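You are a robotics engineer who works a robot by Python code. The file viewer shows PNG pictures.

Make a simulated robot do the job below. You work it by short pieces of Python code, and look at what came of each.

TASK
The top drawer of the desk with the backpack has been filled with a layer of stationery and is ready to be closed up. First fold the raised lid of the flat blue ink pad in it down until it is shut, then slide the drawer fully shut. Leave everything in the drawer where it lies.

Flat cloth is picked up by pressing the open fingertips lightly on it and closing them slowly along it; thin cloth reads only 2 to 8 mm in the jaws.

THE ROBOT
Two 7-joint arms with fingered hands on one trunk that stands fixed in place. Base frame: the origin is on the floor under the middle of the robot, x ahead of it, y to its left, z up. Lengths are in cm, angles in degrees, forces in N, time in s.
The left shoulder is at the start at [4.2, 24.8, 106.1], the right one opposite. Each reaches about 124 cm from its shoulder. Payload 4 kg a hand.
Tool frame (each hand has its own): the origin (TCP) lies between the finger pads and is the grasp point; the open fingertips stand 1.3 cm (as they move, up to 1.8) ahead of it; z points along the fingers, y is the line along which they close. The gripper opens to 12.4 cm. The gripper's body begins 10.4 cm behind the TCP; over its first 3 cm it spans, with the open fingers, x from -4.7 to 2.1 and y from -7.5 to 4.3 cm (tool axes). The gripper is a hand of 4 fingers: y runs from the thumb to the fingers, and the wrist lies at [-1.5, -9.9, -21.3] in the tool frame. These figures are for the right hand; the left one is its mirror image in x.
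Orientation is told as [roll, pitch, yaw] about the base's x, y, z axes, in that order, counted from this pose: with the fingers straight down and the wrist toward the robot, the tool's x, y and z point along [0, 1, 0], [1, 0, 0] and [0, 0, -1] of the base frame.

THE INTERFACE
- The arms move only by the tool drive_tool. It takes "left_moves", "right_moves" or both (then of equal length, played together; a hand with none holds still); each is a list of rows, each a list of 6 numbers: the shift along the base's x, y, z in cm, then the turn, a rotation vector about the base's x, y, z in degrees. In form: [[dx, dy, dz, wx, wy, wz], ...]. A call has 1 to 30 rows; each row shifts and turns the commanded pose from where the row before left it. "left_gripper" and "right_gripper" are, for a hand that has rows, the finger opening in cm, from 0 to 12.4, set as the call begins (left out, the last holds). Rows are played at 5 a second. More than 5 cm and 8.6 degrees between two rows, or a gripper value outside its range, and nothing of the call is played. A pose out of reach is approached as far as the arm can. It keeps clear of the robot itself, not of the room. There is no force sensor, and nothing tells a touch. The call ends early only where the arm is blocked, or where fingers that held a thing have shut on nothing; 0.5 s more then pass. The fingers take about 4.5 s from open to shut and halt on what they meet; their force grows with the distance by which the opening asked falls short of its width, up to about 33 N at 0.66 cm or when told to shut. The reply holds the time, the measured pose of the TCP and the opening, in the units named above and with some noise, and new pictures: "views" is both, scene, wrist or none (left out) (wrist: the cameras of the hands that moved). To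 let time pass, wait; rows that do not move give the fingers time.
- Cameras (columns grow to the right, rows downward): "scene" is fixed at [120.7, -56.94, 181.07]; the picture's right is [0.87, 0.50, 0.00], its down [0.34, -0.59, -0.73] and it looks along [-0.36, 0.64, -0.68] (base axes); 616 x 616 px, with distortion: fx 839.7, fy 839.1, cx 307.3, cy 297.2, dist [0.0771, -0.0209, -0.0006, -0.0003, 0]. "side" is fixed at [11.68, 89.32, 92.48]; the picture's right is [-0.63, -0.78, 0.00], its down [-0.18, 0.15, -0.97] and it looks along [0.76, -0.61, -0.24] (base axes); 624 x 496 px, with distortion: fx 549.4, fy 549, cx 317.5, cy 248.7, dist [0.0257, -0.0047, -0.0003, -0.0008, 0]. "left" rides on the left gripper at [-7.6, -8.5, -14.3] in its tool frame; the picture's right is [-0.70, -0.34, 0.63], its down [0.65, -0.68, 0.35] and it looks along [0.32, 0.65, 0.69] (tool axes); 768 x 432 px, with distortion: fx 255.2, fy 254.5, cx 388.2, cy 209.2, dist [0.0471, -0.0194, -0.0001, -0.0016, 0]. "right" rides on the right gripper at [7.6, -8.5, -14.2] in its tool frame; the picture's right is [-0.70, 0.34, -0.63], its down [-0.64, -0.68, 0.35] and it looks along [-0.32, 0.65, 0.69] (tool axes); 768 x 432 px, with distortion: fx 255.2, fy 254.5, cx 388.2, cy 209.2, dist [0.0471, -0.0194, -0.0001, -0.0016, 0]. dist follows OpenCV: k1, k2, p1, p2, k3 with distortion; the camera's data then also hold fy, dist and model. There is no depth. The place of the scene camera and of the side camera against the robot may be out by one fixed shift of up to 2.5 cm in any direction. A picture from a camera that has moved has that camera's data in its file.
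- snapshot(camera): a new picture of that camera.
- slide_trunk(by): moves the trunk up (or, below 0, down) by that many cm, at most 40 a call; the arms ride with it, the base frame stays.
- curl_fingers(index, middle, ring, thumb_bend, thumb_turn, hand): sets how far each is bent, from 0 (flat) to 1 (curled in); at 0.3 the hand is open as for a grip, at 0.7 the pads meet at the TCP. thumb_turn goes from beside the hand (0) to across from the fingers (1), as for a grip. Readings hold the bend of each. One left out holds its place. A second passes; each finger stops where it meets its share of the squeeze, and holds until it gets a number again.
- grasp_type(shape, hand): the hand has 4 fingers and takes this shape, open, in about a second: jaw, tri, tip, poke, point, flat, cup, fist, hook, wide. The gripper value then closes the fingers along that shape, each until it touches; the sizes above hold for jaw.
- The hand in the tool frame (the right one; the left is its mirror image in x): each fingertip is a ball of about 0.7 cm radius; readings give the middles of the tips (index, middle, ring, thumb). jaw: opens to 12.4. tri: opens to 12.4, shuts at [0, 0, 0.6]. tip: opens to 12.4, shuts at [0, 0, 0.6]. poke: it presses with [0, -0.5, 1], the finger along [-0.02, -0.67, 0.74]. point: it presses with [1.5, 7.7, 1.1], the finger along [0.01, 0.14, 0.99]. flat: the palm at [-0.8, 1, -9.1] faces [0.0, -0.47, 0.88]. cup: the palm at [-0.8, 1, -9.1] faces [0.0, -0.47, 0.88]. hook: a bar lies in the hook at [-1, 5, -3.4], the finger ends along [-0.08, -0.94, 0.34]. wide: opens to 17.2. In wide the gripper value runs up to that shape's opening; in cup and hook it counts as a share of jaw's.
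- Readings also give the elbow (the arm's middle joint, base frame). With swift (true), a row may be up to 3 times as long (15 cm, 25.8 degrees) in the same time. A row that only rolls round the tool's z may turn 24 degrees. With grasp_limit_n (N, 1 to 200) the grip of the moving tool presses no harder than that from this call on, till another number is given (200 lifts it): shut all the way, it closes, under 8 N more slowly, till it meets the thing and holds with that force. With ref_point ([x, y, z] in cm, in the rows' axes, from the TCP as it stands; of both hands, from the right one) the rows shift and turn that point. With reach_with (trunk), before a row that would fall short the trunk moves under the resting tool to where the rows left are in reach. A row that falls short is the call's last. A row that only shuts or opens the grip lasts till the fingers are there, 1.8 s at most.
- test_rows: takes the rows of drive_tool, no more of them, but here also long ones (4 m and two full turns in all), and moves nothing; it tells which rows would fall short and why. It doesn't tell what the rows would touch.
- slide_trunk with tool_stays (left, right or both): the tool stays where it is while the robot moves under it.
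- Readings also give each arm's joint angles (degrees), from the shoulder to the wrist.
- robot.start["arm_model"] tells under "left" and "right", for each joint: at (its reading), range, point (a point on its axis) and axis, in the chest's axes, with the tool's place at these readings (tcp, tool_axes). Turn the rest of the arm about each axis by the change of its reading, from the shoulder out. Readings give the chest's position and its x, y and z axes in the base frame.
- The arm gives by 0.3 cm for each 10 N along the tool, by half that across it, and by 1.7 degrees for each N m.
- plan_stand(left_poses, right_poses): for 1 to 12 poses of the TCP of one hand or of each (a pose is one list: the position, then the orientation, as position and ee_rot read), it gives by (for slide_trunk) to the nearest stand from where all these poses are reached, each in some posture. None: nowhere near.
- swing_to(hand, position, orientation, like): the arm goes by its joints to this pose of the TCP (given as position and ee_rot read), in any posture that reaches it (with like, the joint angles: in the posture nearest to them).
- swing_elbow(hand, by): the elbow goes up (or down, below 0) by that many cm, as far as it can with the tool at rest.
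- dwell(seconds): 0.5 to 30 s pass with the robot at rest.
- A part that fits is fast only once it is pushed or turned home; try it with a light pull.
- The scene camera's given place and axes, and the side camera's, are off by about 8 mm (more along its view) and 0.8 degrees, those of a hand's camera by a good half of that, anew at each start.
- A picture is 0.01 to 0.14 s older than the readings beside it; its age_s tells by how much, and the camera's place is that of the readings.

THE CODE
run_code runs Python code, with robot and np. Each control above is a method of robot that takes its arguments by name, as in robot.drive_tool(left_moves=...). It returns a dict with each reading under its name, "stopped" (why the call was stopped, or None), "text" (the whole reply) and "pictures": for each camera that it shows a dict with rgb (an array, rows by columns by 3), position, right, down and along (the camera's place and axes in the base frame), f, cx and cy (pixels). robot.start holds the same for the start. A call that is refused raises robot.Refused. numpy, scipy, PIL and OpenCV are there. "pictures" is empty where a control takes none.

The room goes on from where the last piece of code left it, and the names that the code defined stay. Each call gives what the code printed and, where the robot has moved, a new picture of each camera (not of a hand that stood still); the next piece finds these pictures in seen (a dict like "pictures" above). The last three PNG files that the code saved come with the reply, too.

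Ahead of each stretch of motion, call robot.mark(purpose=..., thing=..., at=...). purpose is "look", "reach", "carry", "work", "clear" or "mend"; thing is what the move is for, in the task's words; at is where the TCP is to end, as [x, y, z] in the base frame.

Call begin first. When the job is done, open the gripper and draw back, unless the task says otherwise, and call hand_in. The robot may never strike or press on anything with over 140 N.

Request:
begin()

```text
The code runs in /workdir/runs/start0.
time_s: 0.0
left_position: [56.35, 67.03, 80.29]
left_ee_rot: [-0.1, 0.1, 0.0]
left_opening: 12.36
left_shape: jaw
left_bend: [0.3, 0.3, 0.3, 0.3, 0.98]
left_fingertips: [[-0.8, 6.95, 0.44], [0.96, 6.91, 0.52], [2.6, 6.99, -0.02], [0.0, -6.9, 0.09]]
left_joint angles: [8.7, 49.7, 31.0, 114.4, 56.2, -91.3, 0.6]
left_elbow: [7.2, 65.93, 73.93]
right_position: [73.93, 7.05, 78.66]
right_ee_rot: [-0.2, 0.1, 0.1]
right_opening: 12.38
right_shape: jaw
right_bend: [0.3, 0.3, 0.3, 0.3, 0.98]
right_fingertips: [[0.87, 6.88, 0.49], [-0.89, 6.88, 0.5], [-2.56, 6.99, 0.03], [-0.01, -6.84, 0.08]]
right_joint angles: [98.3, 22.7, -95.6, 105.0, -129.4, 80.9, -92.7]
right_elbow: [53.48, -41.79, 105.27]
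trunk travel left (down, up): [-22.4, 25.3]
chest position: [0.75, 0.36, 106.55]
chest axes: [[0.9874, -0.0001, -0.1582], [-0.0004, 1.0, -0.0033], [0.1582, 0.0034, 0.9874]]
at 0 s; pictures: scene, right, left, side
```

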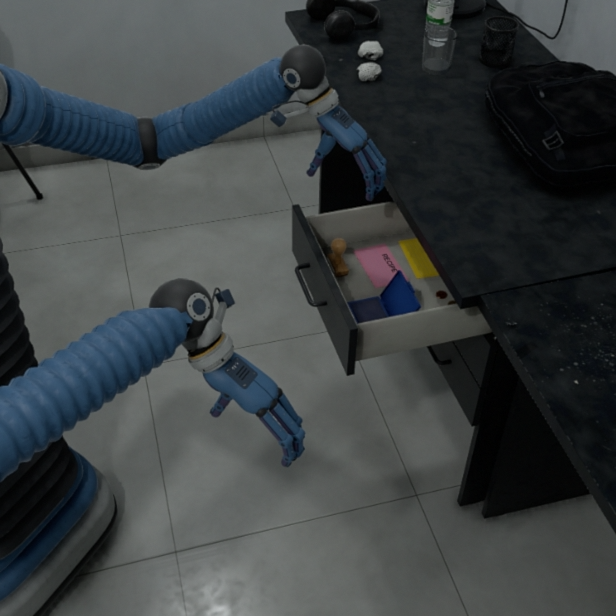

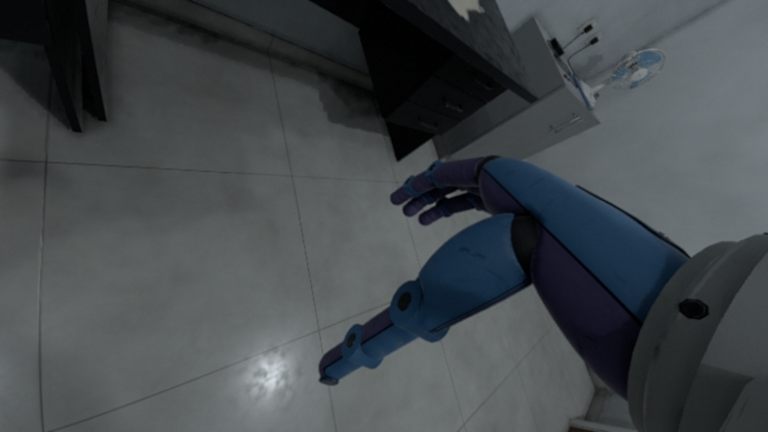

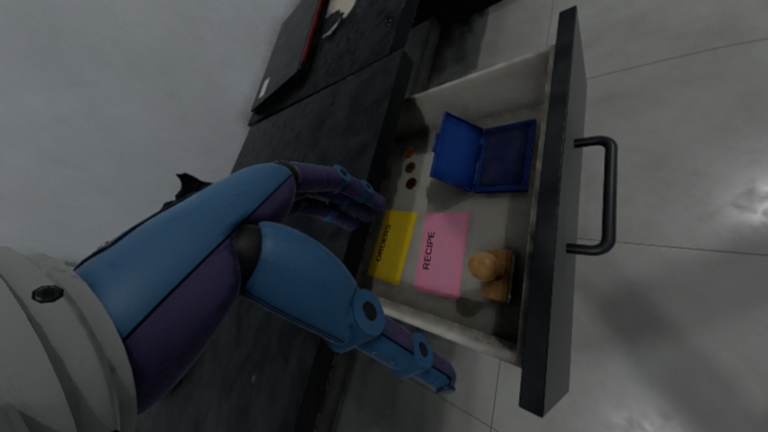

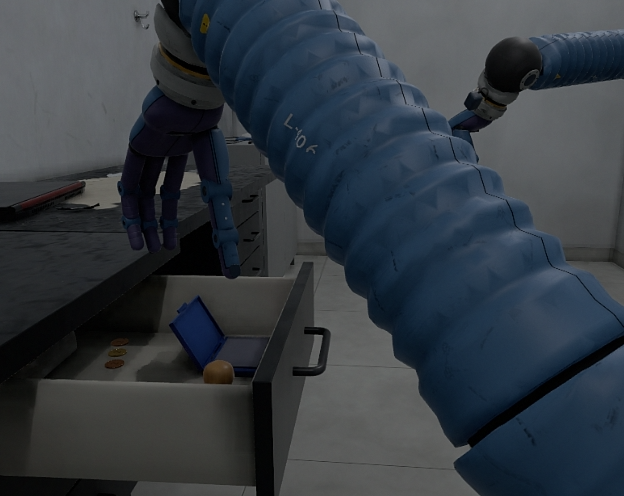

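```python
import cv2, numpy as np
from PIL import Image
S=robot.start
print(S.keys())
for k,p in S['pictures'].items():
    print(k,{a:b for a,b in p.items() if a!='rgb'})
print(S['arm_model'])
def crop(p,box,s,name,gain=1.0,gamma=1.0):
    im=p['rgb'] if isinstance(p,dict) else p
    x0,y0,x1,y1=box
    c=im[y0:y1,x0:x1].astype(float)/255
    c=np.clip((c*gain)**gamma,0,1)*255
    c=cv2.resize(c.astype(np.uint8),None,fx=s,fy=s,interpolation=cv2.INTER_CUBIC)
    c=np.ascontiguousarray(c)
    st=10 if s>=6 else 20
    for x in range((x0//st+1)*st,x1,st):
        X=int((x-x0+.5)*s); cv2.line(c,(X,0),(X,8),(255,255,0),1); cv2.putText(c,str(x),(X-12,20),0,0.35,(255,255,0),1)
    for y in range((y0//st+1)*st,y1,st):
        Y=int((y-y0+.5)*s); cv2.line(c,(0,Y),(8,Y),(255,255,0),1); cv2.putText(c,str(y),(10,Y+4),0,0.35,(255,255,0),1)
    Image.fromarray(c).save(name)
P0=S['pictures']
crop(P0['scene'],(280,190,500,390),5,'a.png',1.3,0.7)
crop(P0['left'],(380,60,580,240),6,'b.png',1.5,0.7)
crop(P0['side'],(140,250,340,410),6,'c.png',1.5,0.7)
```

```text
dict_keys(['stopped', 'text', 'time_s', 'left_position', 'left_ee_rot', 'left_opening', 'left_shape', 'left_bend', 'left_fingertips', 'left_joint angles', 'left_elbow', 'right_position', 'right_ee_rot', 'right_opening', 'right_shape', 'right_bend', 'right_fingertips', 'right_joint angles', 'right_elbow', 'trunk travel left (down, up)', 'chest position', 'chest axes', 'pictures', 'arm_model'])
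scene {'position': array([120.7 , -56.94, 181.07]), 'right': array([0.8681, 0.4964, 0.    ]), 'down': array([ 0.3379, -0.591 , -0.7325]), 'along': array([-0.3636,  0.6359, -0.6808]), 'f': 839.7, 'cx': 307.3, 'cy': 297.2, 'fy': 839.1, 'dist': array([ 0.0771, -0.0209, -0.0006, -0.0003,  0.    ]), 'model': 'radial', 'age_s': 0.039}
right {'position': array([65.34, 14.77, 92.98]), 'right': array([ 0.3392, -0.6944,  0.6346]), 'down': array([-0.6806, -0.6469, -0.344 ]), 'along': array([ 0.6494, -0.3151, -0.6921]), 'f': 255.2, 'cx': 388.2, 'cy': 209.2, 'fy': 254.5, 'dist': array([ 0.0471, -0.0194, -0.0001, -0.0016,  0.    ]), 'model': 'radial', 'age_s': 0.052}
left {'position': array([47.8 , 59.44, 94.6 ]), 'right': array([-0.3366, -0.6973, -0.6329]), 'down': array([-0.6835,  0.6433, -0.3452]), 'along': array([ 0.6478,  0.3163, -0.6931]), 'f': 255.2, 'cx': 388.2, 'cy': 209.2, 'fy': 254.5, 'dist': array([ 0.0471, -0.0194, -0.0001, -0.0016,  0.    ]), 'model': 'radial', 'age_s': 0.043}
side {'position': array([11.68, 89.32, 92.48]), 'right': array([-0.6286, -0.7777,  0.    ]), 'down': array([-0.1841,  0.1488, -0.9716]), 'along': array([ 0.7556, -0.6108, -0.2367]), 'f': 549.4, 'cx': 317.5, 'cy': 248.7, 'fy': 549.0, 'dist': array([ 0.0257, -0.0047, -0.0003, -0.0008,  0.    ]), 'model': 'radial', 'age_s': 0.045}
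{'left': {'at': [8.72, 49.72, 30.99, 114.37, 56.22, -91.34, 0.6], 'range': [[-66.0, 170.0], [-23.0, 147.0], [-147.0, 147.0], [2.0, 144.0], [-164.0, 164.0], [-115.0, 115.0], [-172.0, 172.0]], 'point': [[3.47, 15.92, 0.2], [3.47, 24.45, 0.22], [5.04, 36.38, -9.7], [11.57, 65.44, -30.94], [23.44, 68.28, -20.92], [45.43, 67.83, 3.19], [49.41, 67.86, -0.61]], 'axis': [[0.0005, -1.0, -0.0033], [0.9877, 0.0, 0.1561], [-0.1006, -0.765, 0.6361], [0.6109, -0.5521, -0.5674], [-0.6738, 0.0137, -0.7388], [-0.0058, -0.9999, -0.0132], [-0.723, -0.0049, 0.6908]], 'slides': [False, False, False, False, False, False, False], 'tcp': [58.66, 66.46, -16.26], 'tool_axes': [[-0.0015, 1.0, 0.0056], [0.9868, 0.0005, 0.1616], [0.1616, 0.0058, -0.9868]]}, 'right': {'at': [98.25, 22.73, -95.57, 104.96, -129.35, 80.92, -92.73], 'range': [[-66.0, 170.0], [-23.0, 147.0], [-147.0, 147.0], [2.0, 144.0], [-164.0, 164.0], [-115.0, 115.0], [-172.0, 172.0]], 'point': [[3.49, -16.63, 0.09], [3.5, -25.16, 0.06], [17.73, -31.19, 2.17], [52.38, -41.89, 6.97], [58.21, -27.23, 6.34], [62.95, 4.98, 4.06], [66.93, 5.01, 0.26]], 'axis': [[0.0005, -1.0, -0.0033], [0.1481, 0.0033, -0.989], [0.9124, -0.3863, 0.1353], [-0.1104, 0.0862, 0.9901], [0.1453, 0.9869, -0.0697], [-0.6903, 0.0506, -0.7217], [0.7228, 0.0048, -0.691]], 'slides': [False, False, False, False, False, False, False], 'tcp': [76.17, 6.61, -15.37], 'tool_axes': [[-0.0014, 1.0, 0.0054], [0.9869, 0.0005, 0.1614], [0.1614, 0.0056, -0.9869]]}}
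at 0 s; pictures: a.png, b.png, c.png
```

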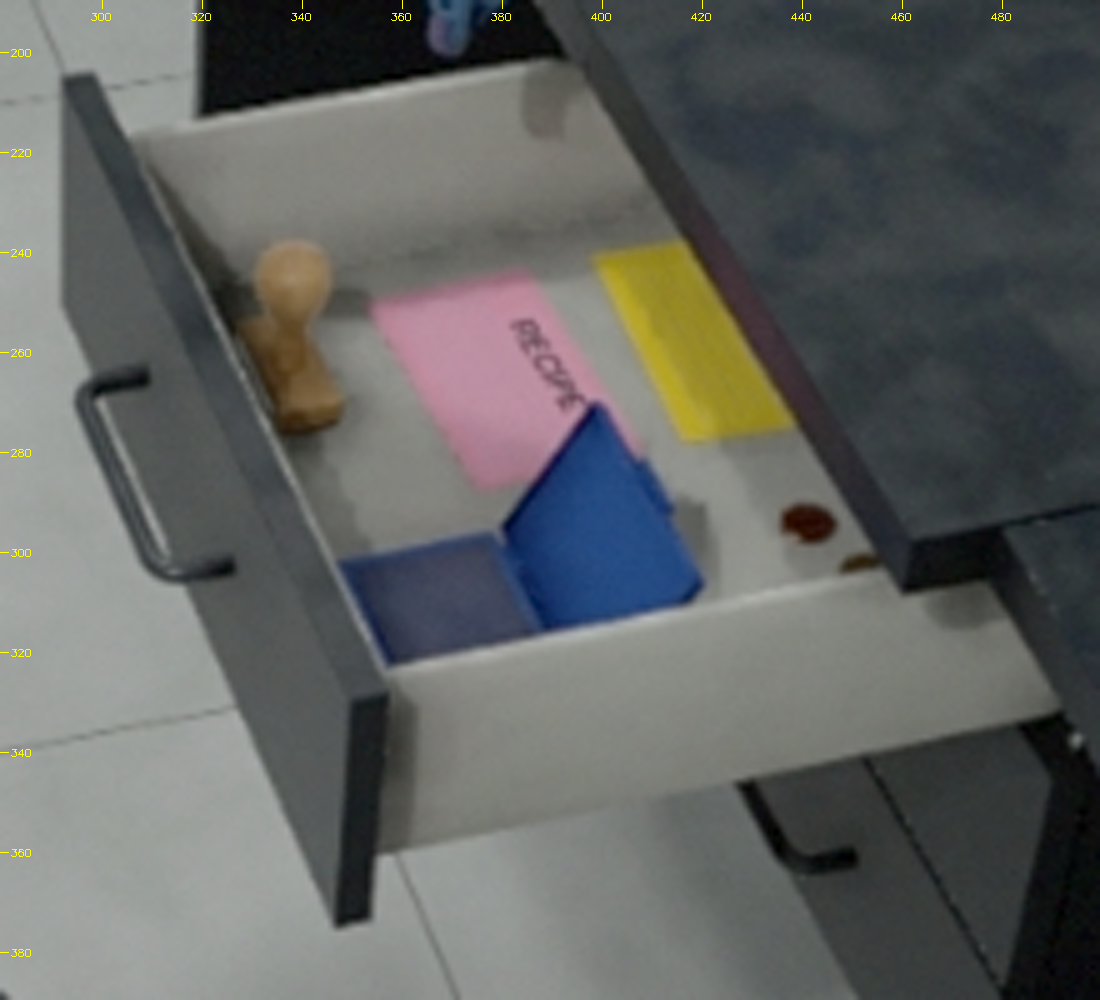

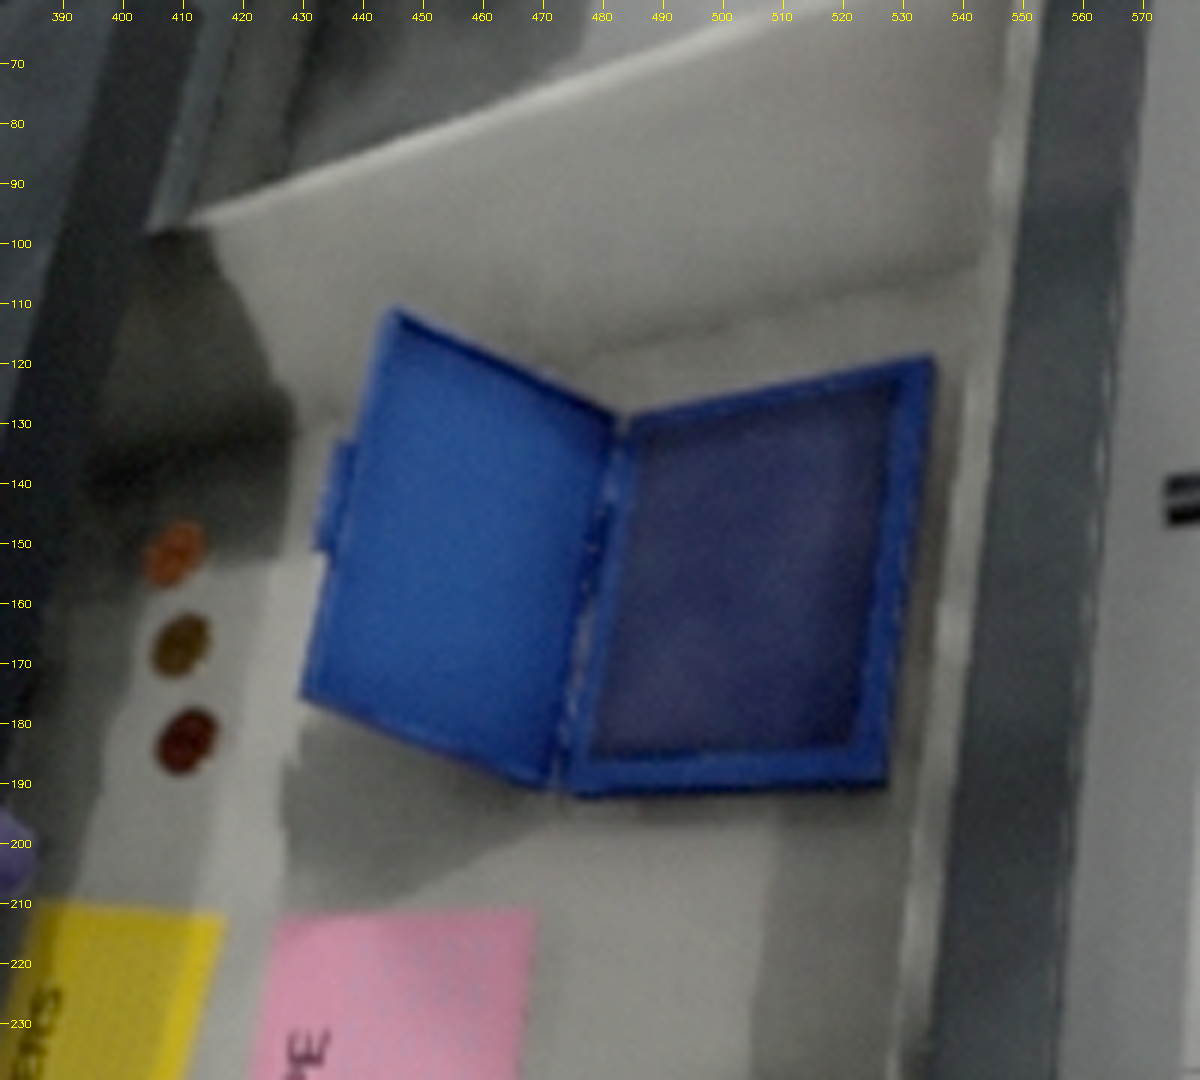

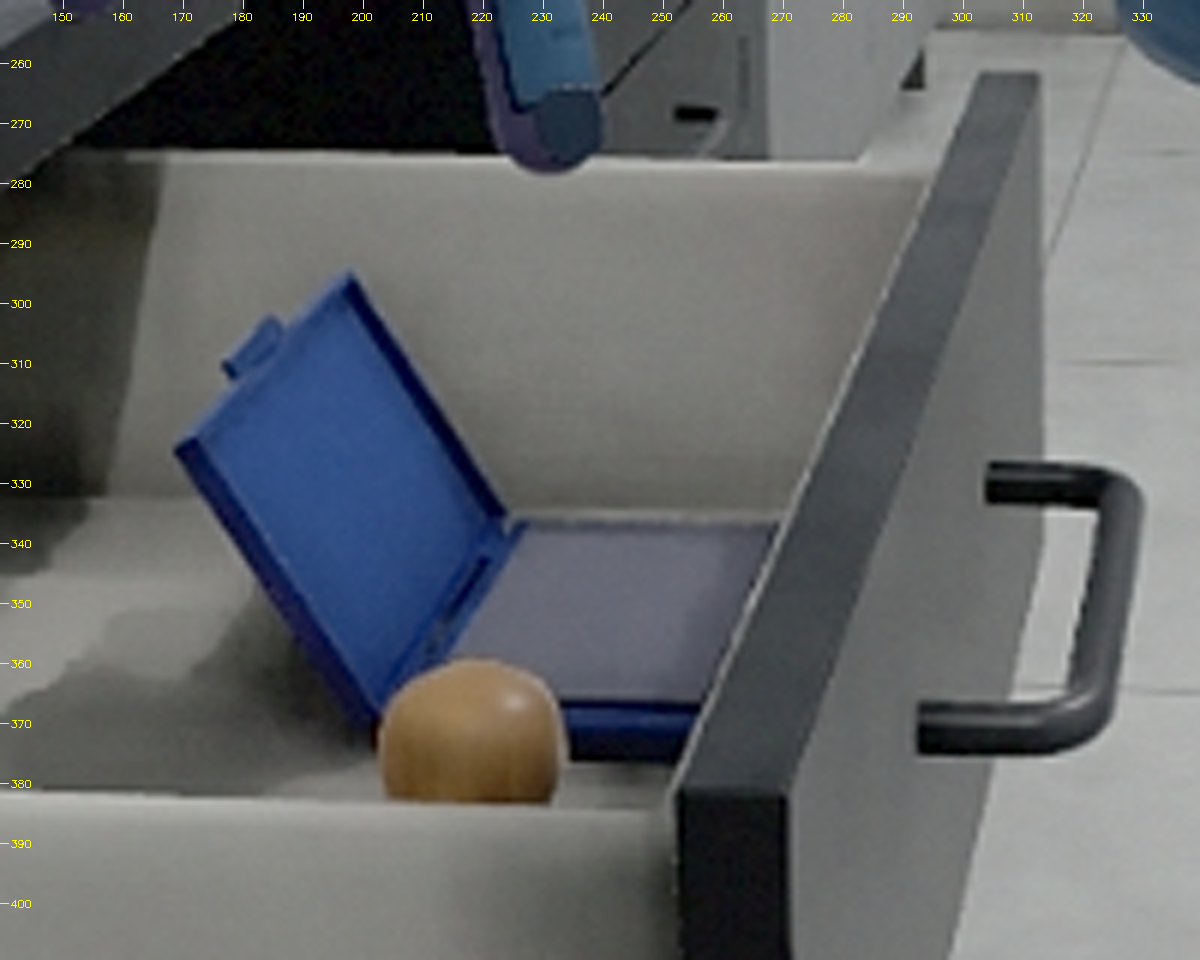

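```python
crop(P0['left'],(350,0,650,432),3,'a.png',1.5,0.7)
crop(P0['side'],(0,160,340,496),4,'b.png',1.6,0.65)
crop(P0['scene'],(190,130,410,480),4,'c.png',1.3,0.7)
```

```text
at 0 s; pictures: a.png, b.png, c.png
```

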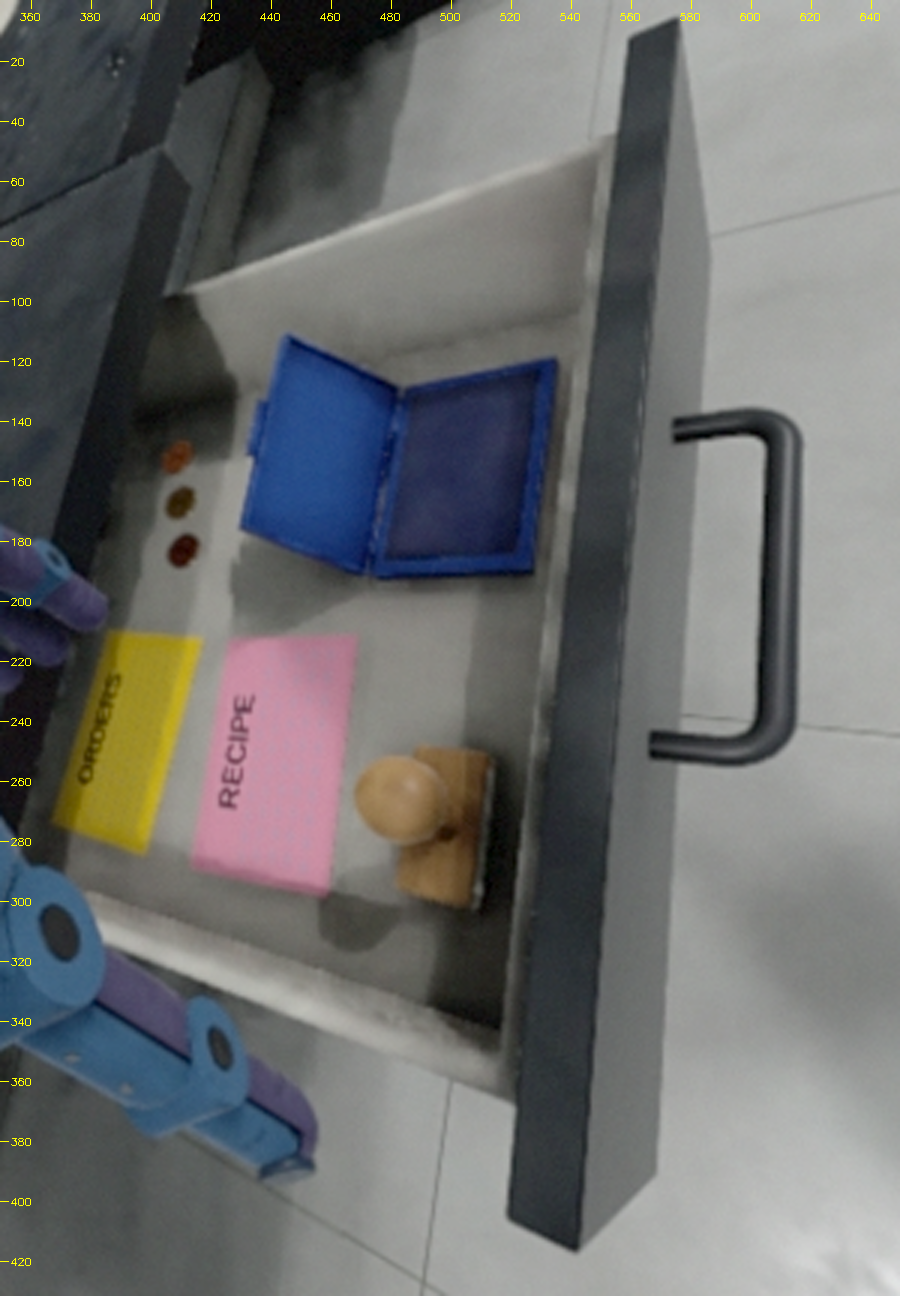

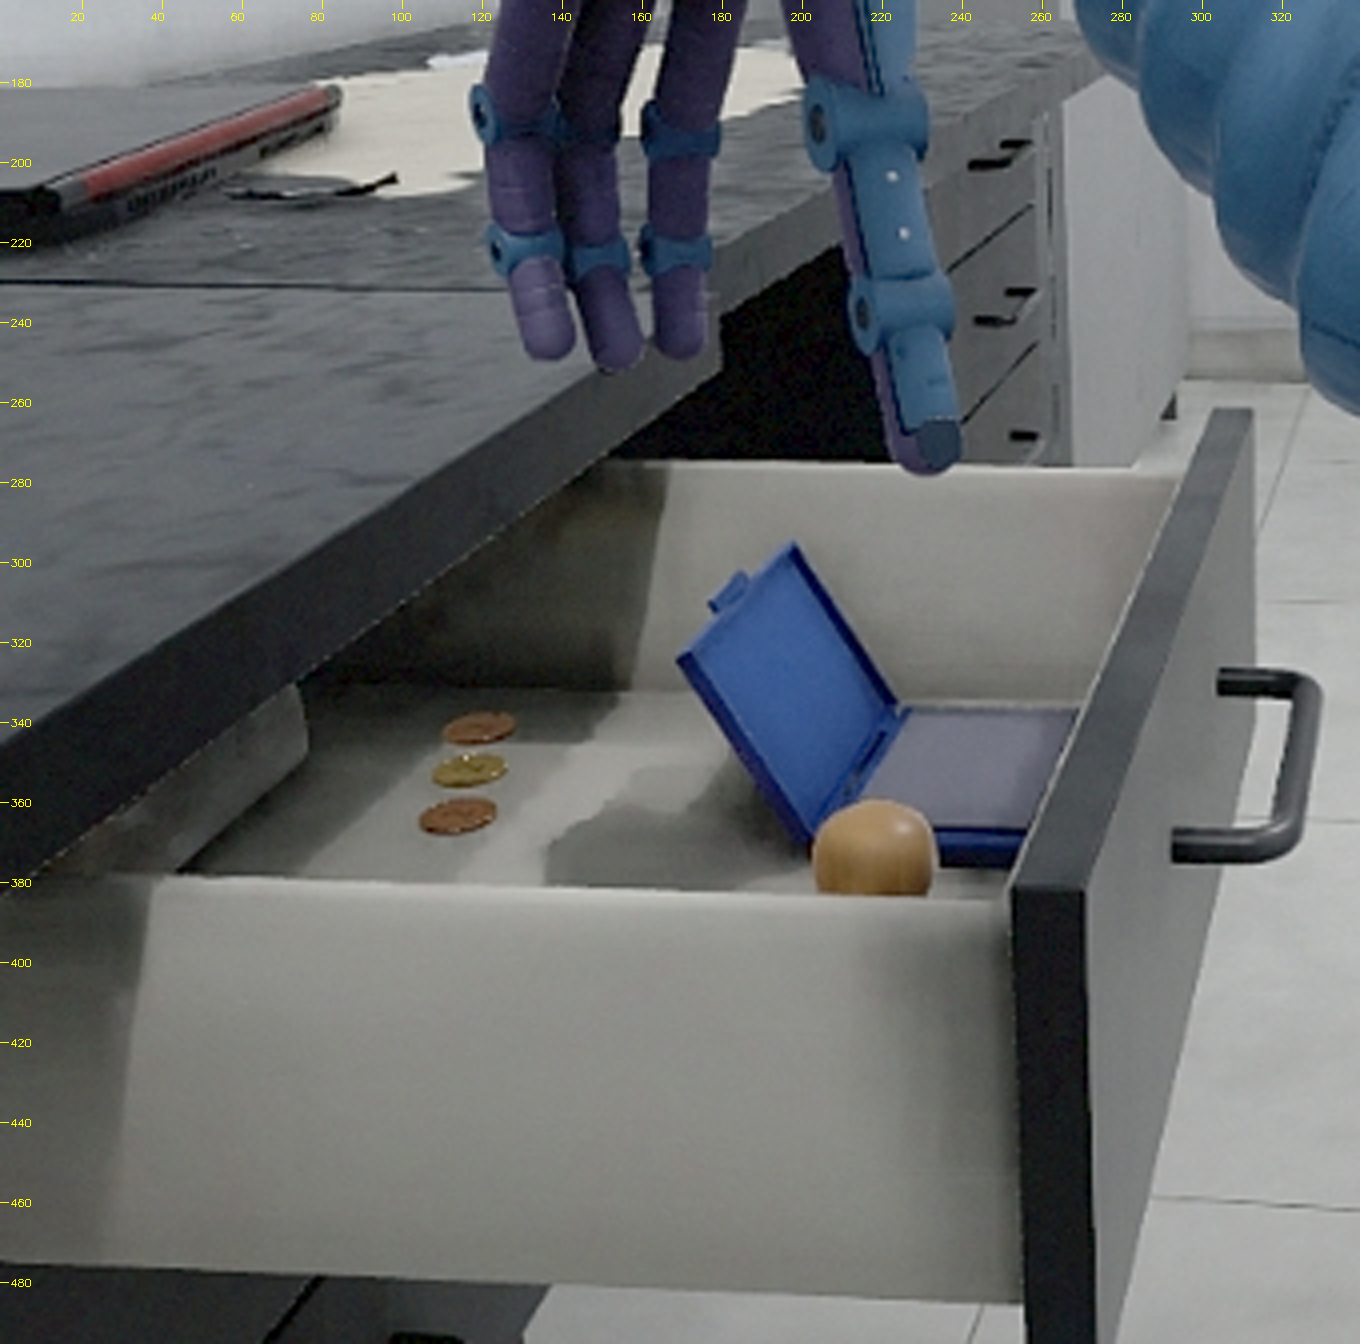

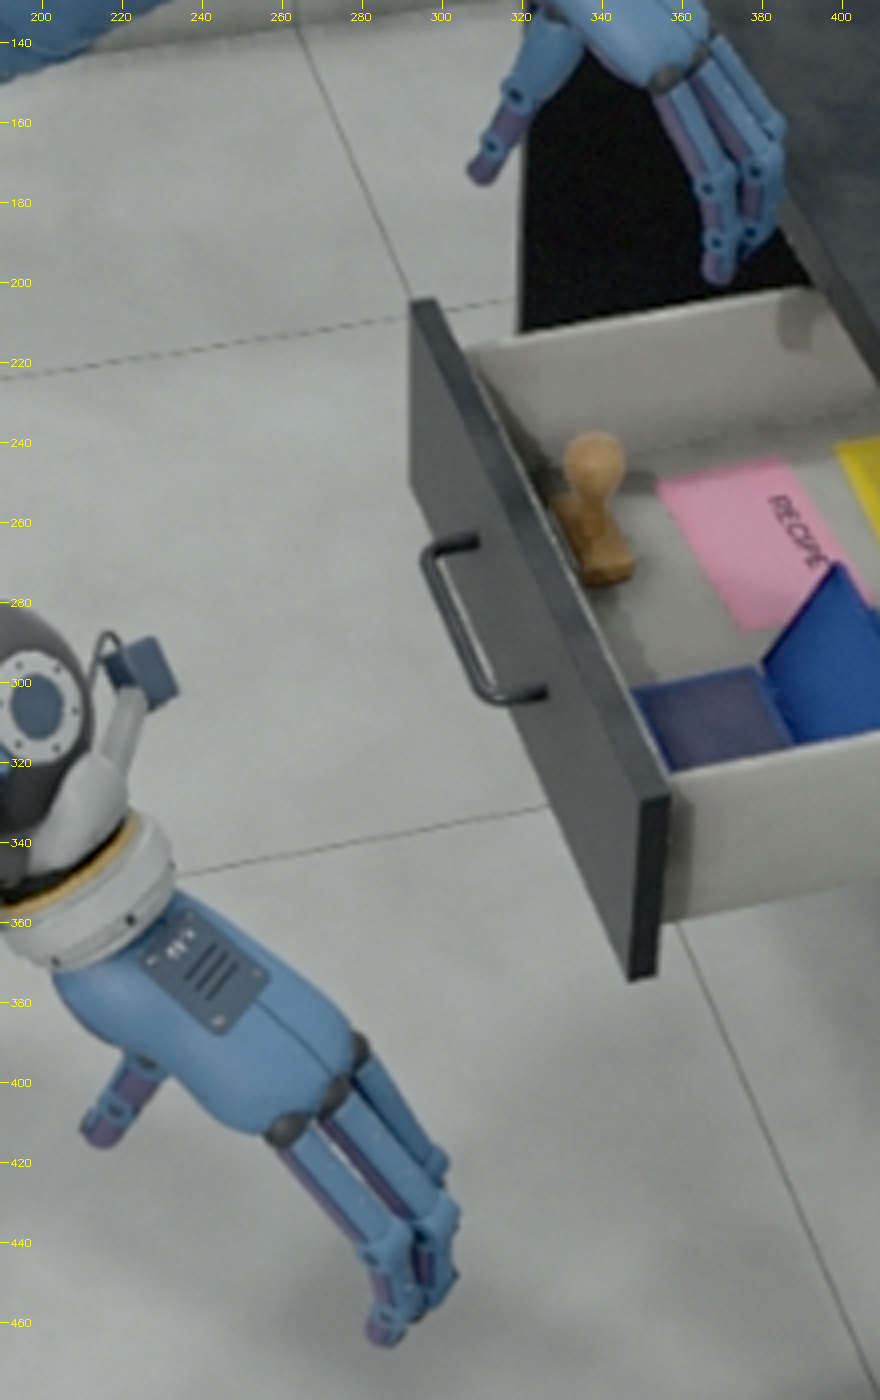

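```python
from scipy.spatial.transform import Rotation as Rot
from scipy.optimize import least_squares
np.set_printoptions(precision=2,suppress=True,linewidth=150)
R0=np.array([[0,1,0],[1,0,0],[0,0,-1.]]).T
def Rtool(e): return Rot.from_euler('xyz',e,degrees=True).as_matrix()@R0
def eul(R): return Rot.from_matrix(R@R0.T).as_euler('xyz',degrees=True)
def tips(r,h): return np.array(r[h+'_position'])+np.array(r[h+'_fingertips'])@Rtool(r[h+'_ee_rot']).T
def proj(p,X,d=np.zeros(6)):
    R=np.array([p['right'],p['down'],p['along']])
    c=(np.atleast_2d(X)-p['position'])@R.T-d[:3]
    c=Rot.from_rotvec(d[3:],degrees=True).apply(c)
    x=c[:,0]/c[:,2];y=c[:,1]/c[:,2];k1,k2,p1,p2,k3=p['dist'];r2=x*x+y*y
    g=1+k1*r2+k2*r2*r2
    xd=x*g+2*p1*x*y+p2*(r2+2*x*x);yd=y*g+p1*(r2+2*y*y)+2*p2*x*y
    return np.c_[p['f']*xd+p['cx'],p['fy']*yd+p['cy']]
obs={
'pTo+':dict(scene=(292.1,204.9),left=(542.2,416.5),side=(270.8,381.5)),
'pTi+':dict(scene=(298.5,204.3),left=(518.8,405.2),side=(252.3,381.2)),
'pTo-':dict(scene=(350.1,329.7),left=(575.8,5.8),side=(312.8,261.7)),
'pTi-':dict(scene=(357.1,328.9),left=(559.2,12.2),side=(302.8,261.5)),
'pBo-':dict(scene=(346.7,374.9),left=(586.5,84.5),side=(313.5,340)),
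'pBo+':dict(scene=(291.9,250.1),left=(568.5,390.2)),
'lid+':dict(scene=(398.9,269.9),left=(429.3,175.7),side=(170.3,323.2)),
'lid-':dict(scene=(420.1,305.9),left=(445,110.8),side=(197.8,294.8)),
'bh+':dict(scene=(378.5,295.9),left=(474,190.5)),
'bh-':dict(left=(484.5,129.2),side=(225.7,336.5)),
'coin1':dict(scene=(441.3,293.9),left=(410.5,183),side=(113.8,363.5)),
'coin2':dict(left=(409.7,167.2),side=(116.8,352)),
'coin3':dict(left=(408.8,151.7),side=(119.3,341.3)),
'pink1':dict(scene=(353.5,250.1),left=(458.8,298.2)),
'pink2':dict(scene=(384.9,243.5),left=(413.5,288.8)),
'pink3':dict(scene=(375.5,287.7),left=(468.5,211.2)),
'yel1':dict(scene=(397.9,240.9),left=(397.8,283.8)),
'yel2':dict(scene=(416.7,277.7),left=(417.2,212.2)),
'knob':dict(scene=(338.1,244.9),left=(482.8,265.8),side=(218.3,373.7)),
'h-':dict(scene=(325.9,302.5),left=(574.2,142.8),side=(304,329.8)),
'h+':dict(scene=(309.1,264.5),left=(566.5,247.5),side=(292.7,370.7)),
'deskT':dict(scene=(461.9,297.7),left=(403.5,48.8),side=(178.8,232.8)),
'deskB':dict(scene=(460.1,307.9),left=(413.2,61.8),side=(180,252)),
}
TL=tips(S,'left');TR=tips(S,'right')
known=[('side',TL[2],(136.8,243.3)),('side',TL[1],(153.5,246.3)),('side',TL[0],(169.8,243.8)),('side',TL[3],(231.3,270.3)),
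('scene',TL[3],(310.3,172.3)),('scene',TL[0],(369,196.8)),('scene',TR[3],(215,411.5)),('scene',TR[2],(285.8,461.3)),('left',TL[0],(378.8,203.2))]
for c,X,u in known: print(c,X,u,proj(P0[c],X))
print(proj(P0['left'],TL))
cams=['scene','side','left'];names=list(obs)
def res(v):
    D={c:v[6*i:6*i+6] for i,c in enumerate(cams)};X=v[18:].reshape(-1,3);r=[]
    for n,x in zip(names,X):
        for c,u in obs[n].items(): r+=list((proj(P0[c],x,D[c])[0]-u)/0.8)
    for c,x,u in known: r+=list((proj(P0[c],x,D[c])[0]-u)/1.3)
    for c in cams:
        r+=list(D[c][:3]/(0.35 if c=='left' else 1.5))+list(D[c][3:]/(0.35 if c=='left' else 0.6))
    return np.array(r)
v0=np.r_[np.zeros(18),np.tile([65,50,65],len(names))]
o=least_squares(res,v0,loss='soft_l1')
D={c:o.x[6*i:6*i+6] for i,c in enumerate(cams)};X=dict(zip(names,o.x[18:].reshape(-1,3)))
print(D)
for n in names: print(n,X[n],[ (proj(P0[c],X[n],D[c])[0]-u).round(1) for c,u in obs[n].items()])
for c,x,u in known: print(c,proj(P0[c],x,D[c])[0]-u)
```

```text
side [63.34 69.63 80.29] (136.8, 243.3) [[142.15 242.56]]
side [63.26 67.99 79.76] (153.5, 246.3) [[158.94 245.61]]
side [63.3  66.23 79.84] (169.8, 243.8) [[175.26 242.24]]
side [49.45 67.03 80.21] (231.3, 270.3) [[239.31 268.81]]
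scene [49.45 67.03 80.21] (310.3, 172.3) [[305.77 183.47]]
scene [63.3  66.23 79.84] (369, 196.8) [[363.87 207.04]]
scene [67.09  7.03 78.59] (215, 411.5) [[211.5  421.13]]
scene [80.92  4.5  78.63] (285.8, 461.3) [[279.76 469.83]]
left [63.3  66.23 79.84] (378.8, 203.2) [[381.26 196.36]]
[[381.26 196.36]
 [368.55 209.84]
 [352.05 218.78]
 [450.93 377.16]]
{'scene': array([-1.41,  0.51,  1.58,  0.48, -0.23,  0.25]), 'side': array([ 0.78, -0.18, -0.31,  0.14,  0.14, -0.26]), 'left': array([ 0.12, -0.59, -0.92,  0.1 , -0.47,  0.15])}
pTo+ [45.75 65.98 71.27] [array([-0.3,  0.2]), array([0.1, 0. ]), array([-0.4, -0.1])]
pTi+ [46.77 67.07 71.23] [array([ 0.1, -0.3]), array([-0.1, -0.1]), array([0.2, 0.1])]
pTo- [73.46 39.54 71.03] [array([-0.5, -0.1]), array([-0.4, -0.3]), array([0.1, 0.5])]
pTi- [74.56 40.53 71.  ] [array([ 0.4, -0.4]), array([-0.1, -0.2]), array([0.4, 0.6])]
pBo- [73.44 39.5  58.62] [array([0.1, 0.3]), array([0. , 0.6]), array([ 0.2, -0.8])]
pBo+ [45.79 65.91 58.87] [array([ 0.3, -0. ]), array([0.1, 0. ])]
lid+ [72.69 62.86 67.4 ] [array([ 0.3, -0.5]), array([ 0.6, -0.1]), array([-0.2,  0. ])]
lid- [80.62 55.13 67.4 ] [array([-0.7,  0.2]), array([-0.1, -0.2]), array([-0.4,  0. ])]
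bh+ [69.98 59.84 61.24] [array([-0.,  0.]), array([-0., -0.])]
bh- [77.8  52.43 61.15] [array([0.1, 0. ]), array([-0.1, -0. ])]
coin1 [80.71 67.64 60.51] [array([0.2, 0. ]), array([0.2, 0.3]), array([ 0. , -0.2])]
coin2 [84.12 66.06 60.48] [array([0.1, 0. ]), array([-0., -0.])]
coin3 [87.66 64.45 60.45] [array([-0., -0.]), array([0., 0.])]
pink1 [58.5  70.63 60.75] [array([-0.4,  0.2]), array([-0.3, -0. ])]
pink2 [63.44 76.37 60.62] [array([-0.,  0.]), array([-0., -0.])]
pink3 [68.1  62.4  60.65] [array([ 0.2, -0.1]), array([0.1, 0. ])]
yel1 [65.63 78.49 60.8 ] [array([ 0.2, -0.2]), array([0.2, 0. ])]
yel2 [74.27 69.4  60.76] [array([-0.,  0.]), array([-0., -0.])]
knob [58.03 64.25 66.66] [array([0.2, 0.1]), array([-0. ,  0.1]), array([ 0.1, -0.1])]
h- [63.74 48.71 65.63] [array([ 0.4, -0.2]), array([-0., -0.]), array([0.3, 0.1])]
h+ [55.31 56.77 65.68] [array([0.2, 0.1]), array([0.1, 0.1]), array([-0. , -0.1])]
deskT [88.89 53.61 74.87] [array([-0. , -0.3]), array([-0. , -0.4]), array([-0.1,  0.6])]
deskB [88.89 53.63 72.11] [array([-0.2,  0.4]), array([0.3, 0.4]), array([-0.3, -1.2])]
side [-0.13  0.57]
side [-0.01  0.49]
side [ 0.03 -0.47]
side [ 0.56 -0.45]
scene [-0.54  0.45]
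scene [-0.43 -0.02]
scene [0.7  0.27]
scene [-0.79 -0.2 ]
left [-0.69 -0.35]
at 0 s; pictures: none, as the robot has not moved
```

```python
O=(X['pTo+']+X['pTo-'])/2;O[2]=0
V=X['pTo+']-X['pTo-'];V[2]=0;V/=np.linalg.norm(V);U=np.array([V[1],-V[0],0]);Z=np.array([0,0,1.])
F=np.array([U,V,Z]);YAW=np.degrees(np.arctan2(U[1],U[0]));print(O,U,YAW)
toD=lambda x:(np.array(x)-O)@F.T
toB=lambda d:O+np.array(d)@F
for n in names: print(n,toD(X[n]))
def ray(p,u,d=np.zeros(6)):
    K=np.array([[p['f'],0,p['cx']],[0,p['fy'],p['cy']],[0,0,1]])
    n=cv2.undistortPoints(np.array([[u]],float),K,np.array(p['dist']))[0,0]
    R=np.array([p['right'],p['down'],p['along']])
    c=Rot.from_rotvec(d[3:],degrees=True).inv().apply([n[0],n[1],1])
    return p['position']+d[:3]@R,c@R
def onz(p,u,z,d):
    o,r=ray(p,u,d);return o+r*(z-o[2])/r[2]
for n,u,z in [('bf+',(527.3,189.5),61.4),('bf-',(535.3,118.7),61.4),('wall-a',(412,95.5),69),('wall-b',(549,46),69),('wall+a',(380,299),69),('wall+b',(517,365),69),('frontwall',(535,180),69),('desk',(370,172),74.87)]:
    print(n,toD(onz(P0['left'],u,z,D['left'])))
for z in (68,68.5,69,69.5):
    print(z,toD(onz(P0['left'],(470,73.5),z,D['left'])),toD(onz(P0['scene'],(400,314),z,D['scene'])),toD(onz(P0['side'],(200,275.5),z,D['side'])))
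for u in [(286,12),(410,212),(440,262)]: print('desk',toD(onz(P0['scene'],u,74.87,D['scene'])))
for u in [(0,345),(100,283)]: print('desk',toD(onz(P0['side'],u,74.87,D['side'])))
print('left tips',toD(TL),'shoulders',toD([4.2,24.8,106]),toD([4.2,-24.8,106]),toD(S['right_position']),toD(S['left_position']))
crop(P0['scene'],(400,270,560,530),4,'a.png',2,0.6)
crop(P0['left'],(0,120,480,432),2.5,'b.png',1.5,0.7)
crop(P0['side'],(90,0,330,290),4,'c.png',1.6,0.65)
```

```text
[59.6  52.76  0.  ] [0.69 0.72 0.  ] 46.3619670269557
pTo+ [-0.   19.15 71.27]
pTi+ [ 1.5  19.17 71.23]
pTo- [ -0.   -19.15  71.03]
pTi- [  1.47 -19.26  71.  ]
pBo- [ -0.04 -19.16  58.62]
pBo+ [-0.02 19.08 58.87]
lid+ [16.34 -2.5  67.4 ]
lid- [ 16.22 -13.57  67.4 ]
bh+ [12.28 -2.62 61.24]
bh- [ 12.32 -13.4   61.15]
coin1 [25.33 -5.   60.51]
coin2 [26.54 -8.57 60.48]
coin3 [ 27.82 -12.24  60.45]
pink1 [12.18 13.13 60.75]
pink2 [19.73 13.51 60.62]
pink3 [12.84  0.5  60.65]
yel1 [22.78 13.39 60.8 ]
yel2 [22.16  0.87 60.76]
knob [ 7.23  9.07 66.66]
h- [-0.08 -5.79 65.63]
h+ [-0.06  5.88 65.68]
deskT [ 20.83 -20.6   74.87]
deskB [ 20.84 -20.6   72.11]
bf+ [ 5.05 -2.37 61.4 ]
bf- [  5.11 -13.2   61.4 ]
wall-a [ 22.4  -17.27  69.  ]
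wall-b [  2.58 -17.12  69.  ]
wall+a [18.72 15.63 69.  ]
wall+b [ 2.4  17.01 69.  ]
frontwall [ 2.43  0.01 69.  ]
desk [20.55  0.21 74.87]
68 [ 12.79 -18.55  68.  ] [ 11.58 -15.11  68.  ] [ 18.05 -21.18  68.  ]
68.5 [ 12.49 -17.98  68.5 ] [ 11.36 -15.57  68.5 ] [ 17.53 -19.54  68.5 ]
69 [ 12.18 -17.41  69.  ] [ 11.13 -16.03  69.  ] [ 17.02 -17.89  69.  ]
69.5 [ 11.87 -16.83  69.5 ] [ 10.91 -16.5   69.5 ] [ 16.5  -16.25  69.5 ]
desk [ 21.39 100.27  74.87]
desk [21.17  5.64 74.87]
desk [ 20.9  -10.42  74.87]
desk [21.22 21.38 74.87]
desk [21.    4.9  74.87]
left tips [[12.3   6.62 79.84]
 [13.54  7.87 79.76]
 [14.79  8.94 80.29]
 [ 3.32 17.2  80.21]] shoulders [-58.47  20.8  106.  ] [-94.37 -13.43 106.  ] [-23.2  -41.91  78.66] [ 8.08 12.2  80.29]
at 0 s; pictures: a.png, b.png, c.png
```

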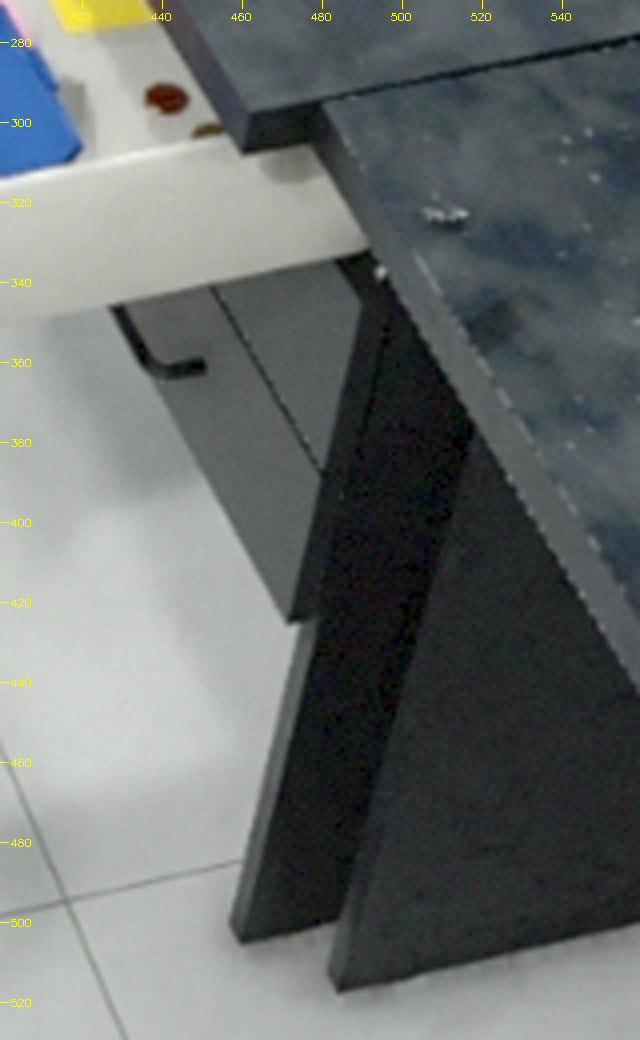

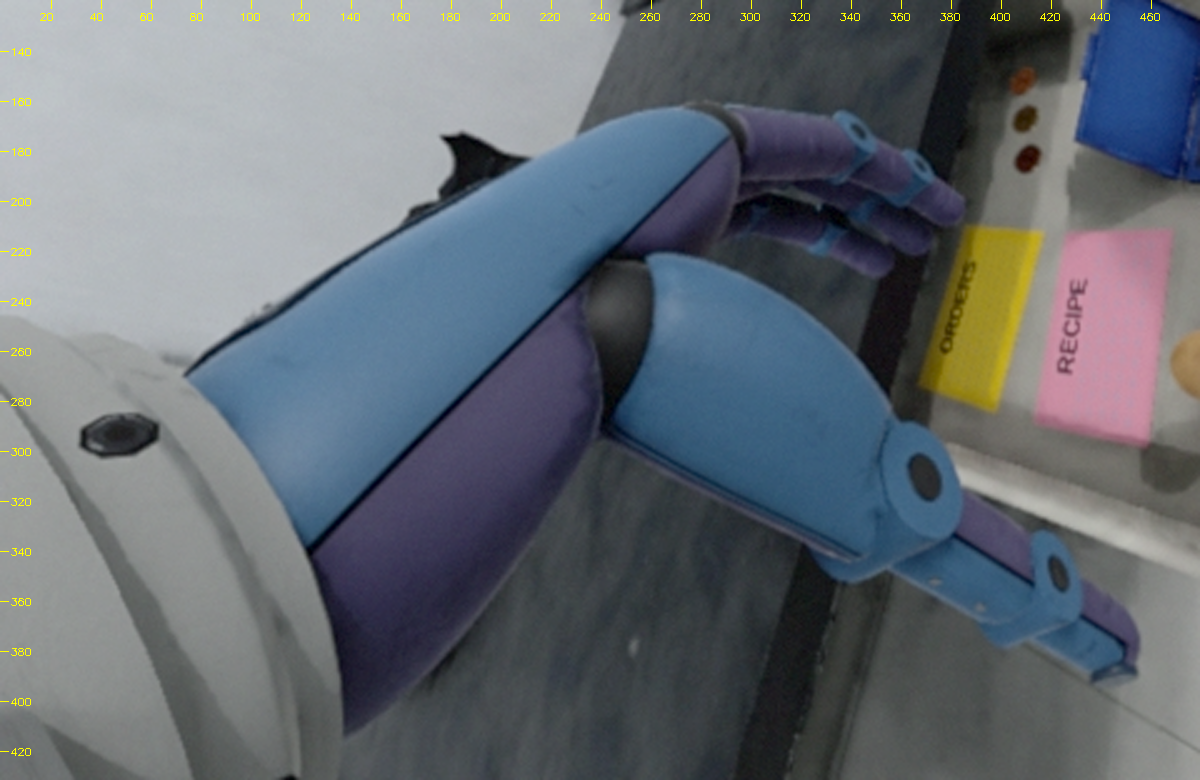

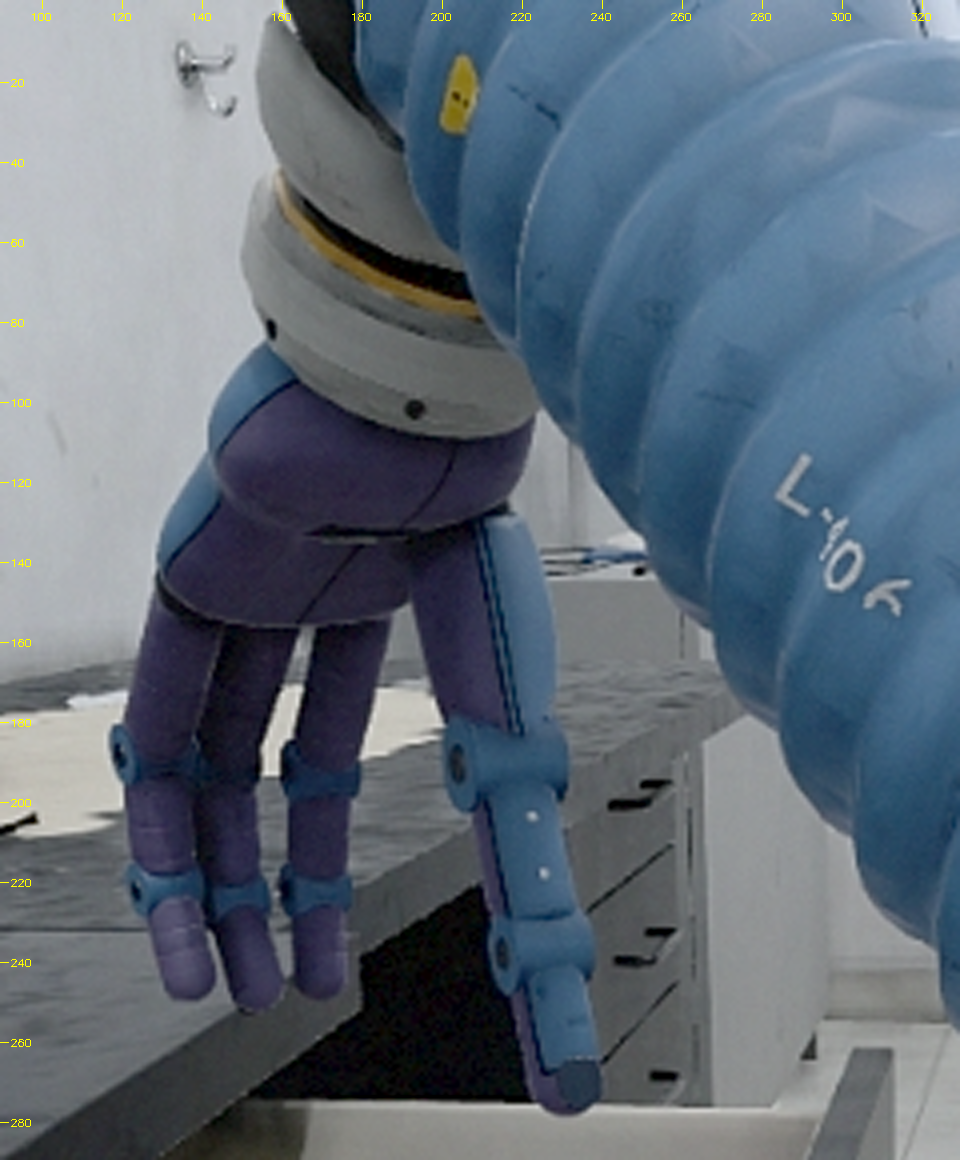

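```python
robot.mark(purpose='reach',thing='raised lid of the blue ink pad',at=[72.0,62.5,69.5])
r=robot.grasp_type(shape='point',hand='left')
print(r['text'])
def snap(c):
    s=robot.snapshot(camera=c)
    return s['pictures'][c]
P1={c:snap(c) for c in ['scene','side','left']}
crop(P1['scene'],(260,60,420,220),6,'a.png',1.4,0.7)
crop(P1['left'],(100,100,480,400),3,'b.png',1.5,0.7)
crop(P1['side'],(90,0,330,290),4,'c.png',1.6,0.65)
```

```text
time_s: 1.6
left_position: [56.38, 67.04, 80.27]
left_ee_rot: [-0.1, 0.1, -0.1]
left_opening: 0.01
left_shape: point
left_bend: [0.24, 0.99, 0.98, 1.0, 0.86]
left_fingertips: [[-1.5, 7.9, 0.4], [0.91, -1.25, -6.7], [2.38, -1.39, -7.37], [-2.07, 5.04, -3.18]]
left_joint angles: [8.7, 49.7, 31.0, 114.3, 56.3, -91.3, 0.6]
left_elbow: [7.2, 65.93, 73.93]
right_position: [73.93, 7.05, 78.68]
right_ee_rot: [-0.2, 0.1, 0.0]
right_opening: 12.38
right_shape: jaw
right_bend: [0.3, 0.3, 0.3, 0.3, 0.98]
right_fingertips: [[0.87, 6.88, 0.49], [-0.89, 6.88, 0.5], [-2.56, 6.99, 0.03], [-0.01, -6.84, 0.08]]
right_joint angles: [98.3, 22.7, -95.6, 104.9, -129.3, 81.0, -92.8]
right_elbow: [53.52, -41.48, 105.32]
trunk travel left (down, up): [-22.4, 25.3]
chest position: [0.75, 0.36, 106.55]
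chest axes: [[0.9874, -0.0005, -0.1581], [0.0, 1.0, -0.0034], [0.1581, 0.0033, 0.9874]]
at 2 s; pictures: scene, left, side, a.png, b.png, c.png
```

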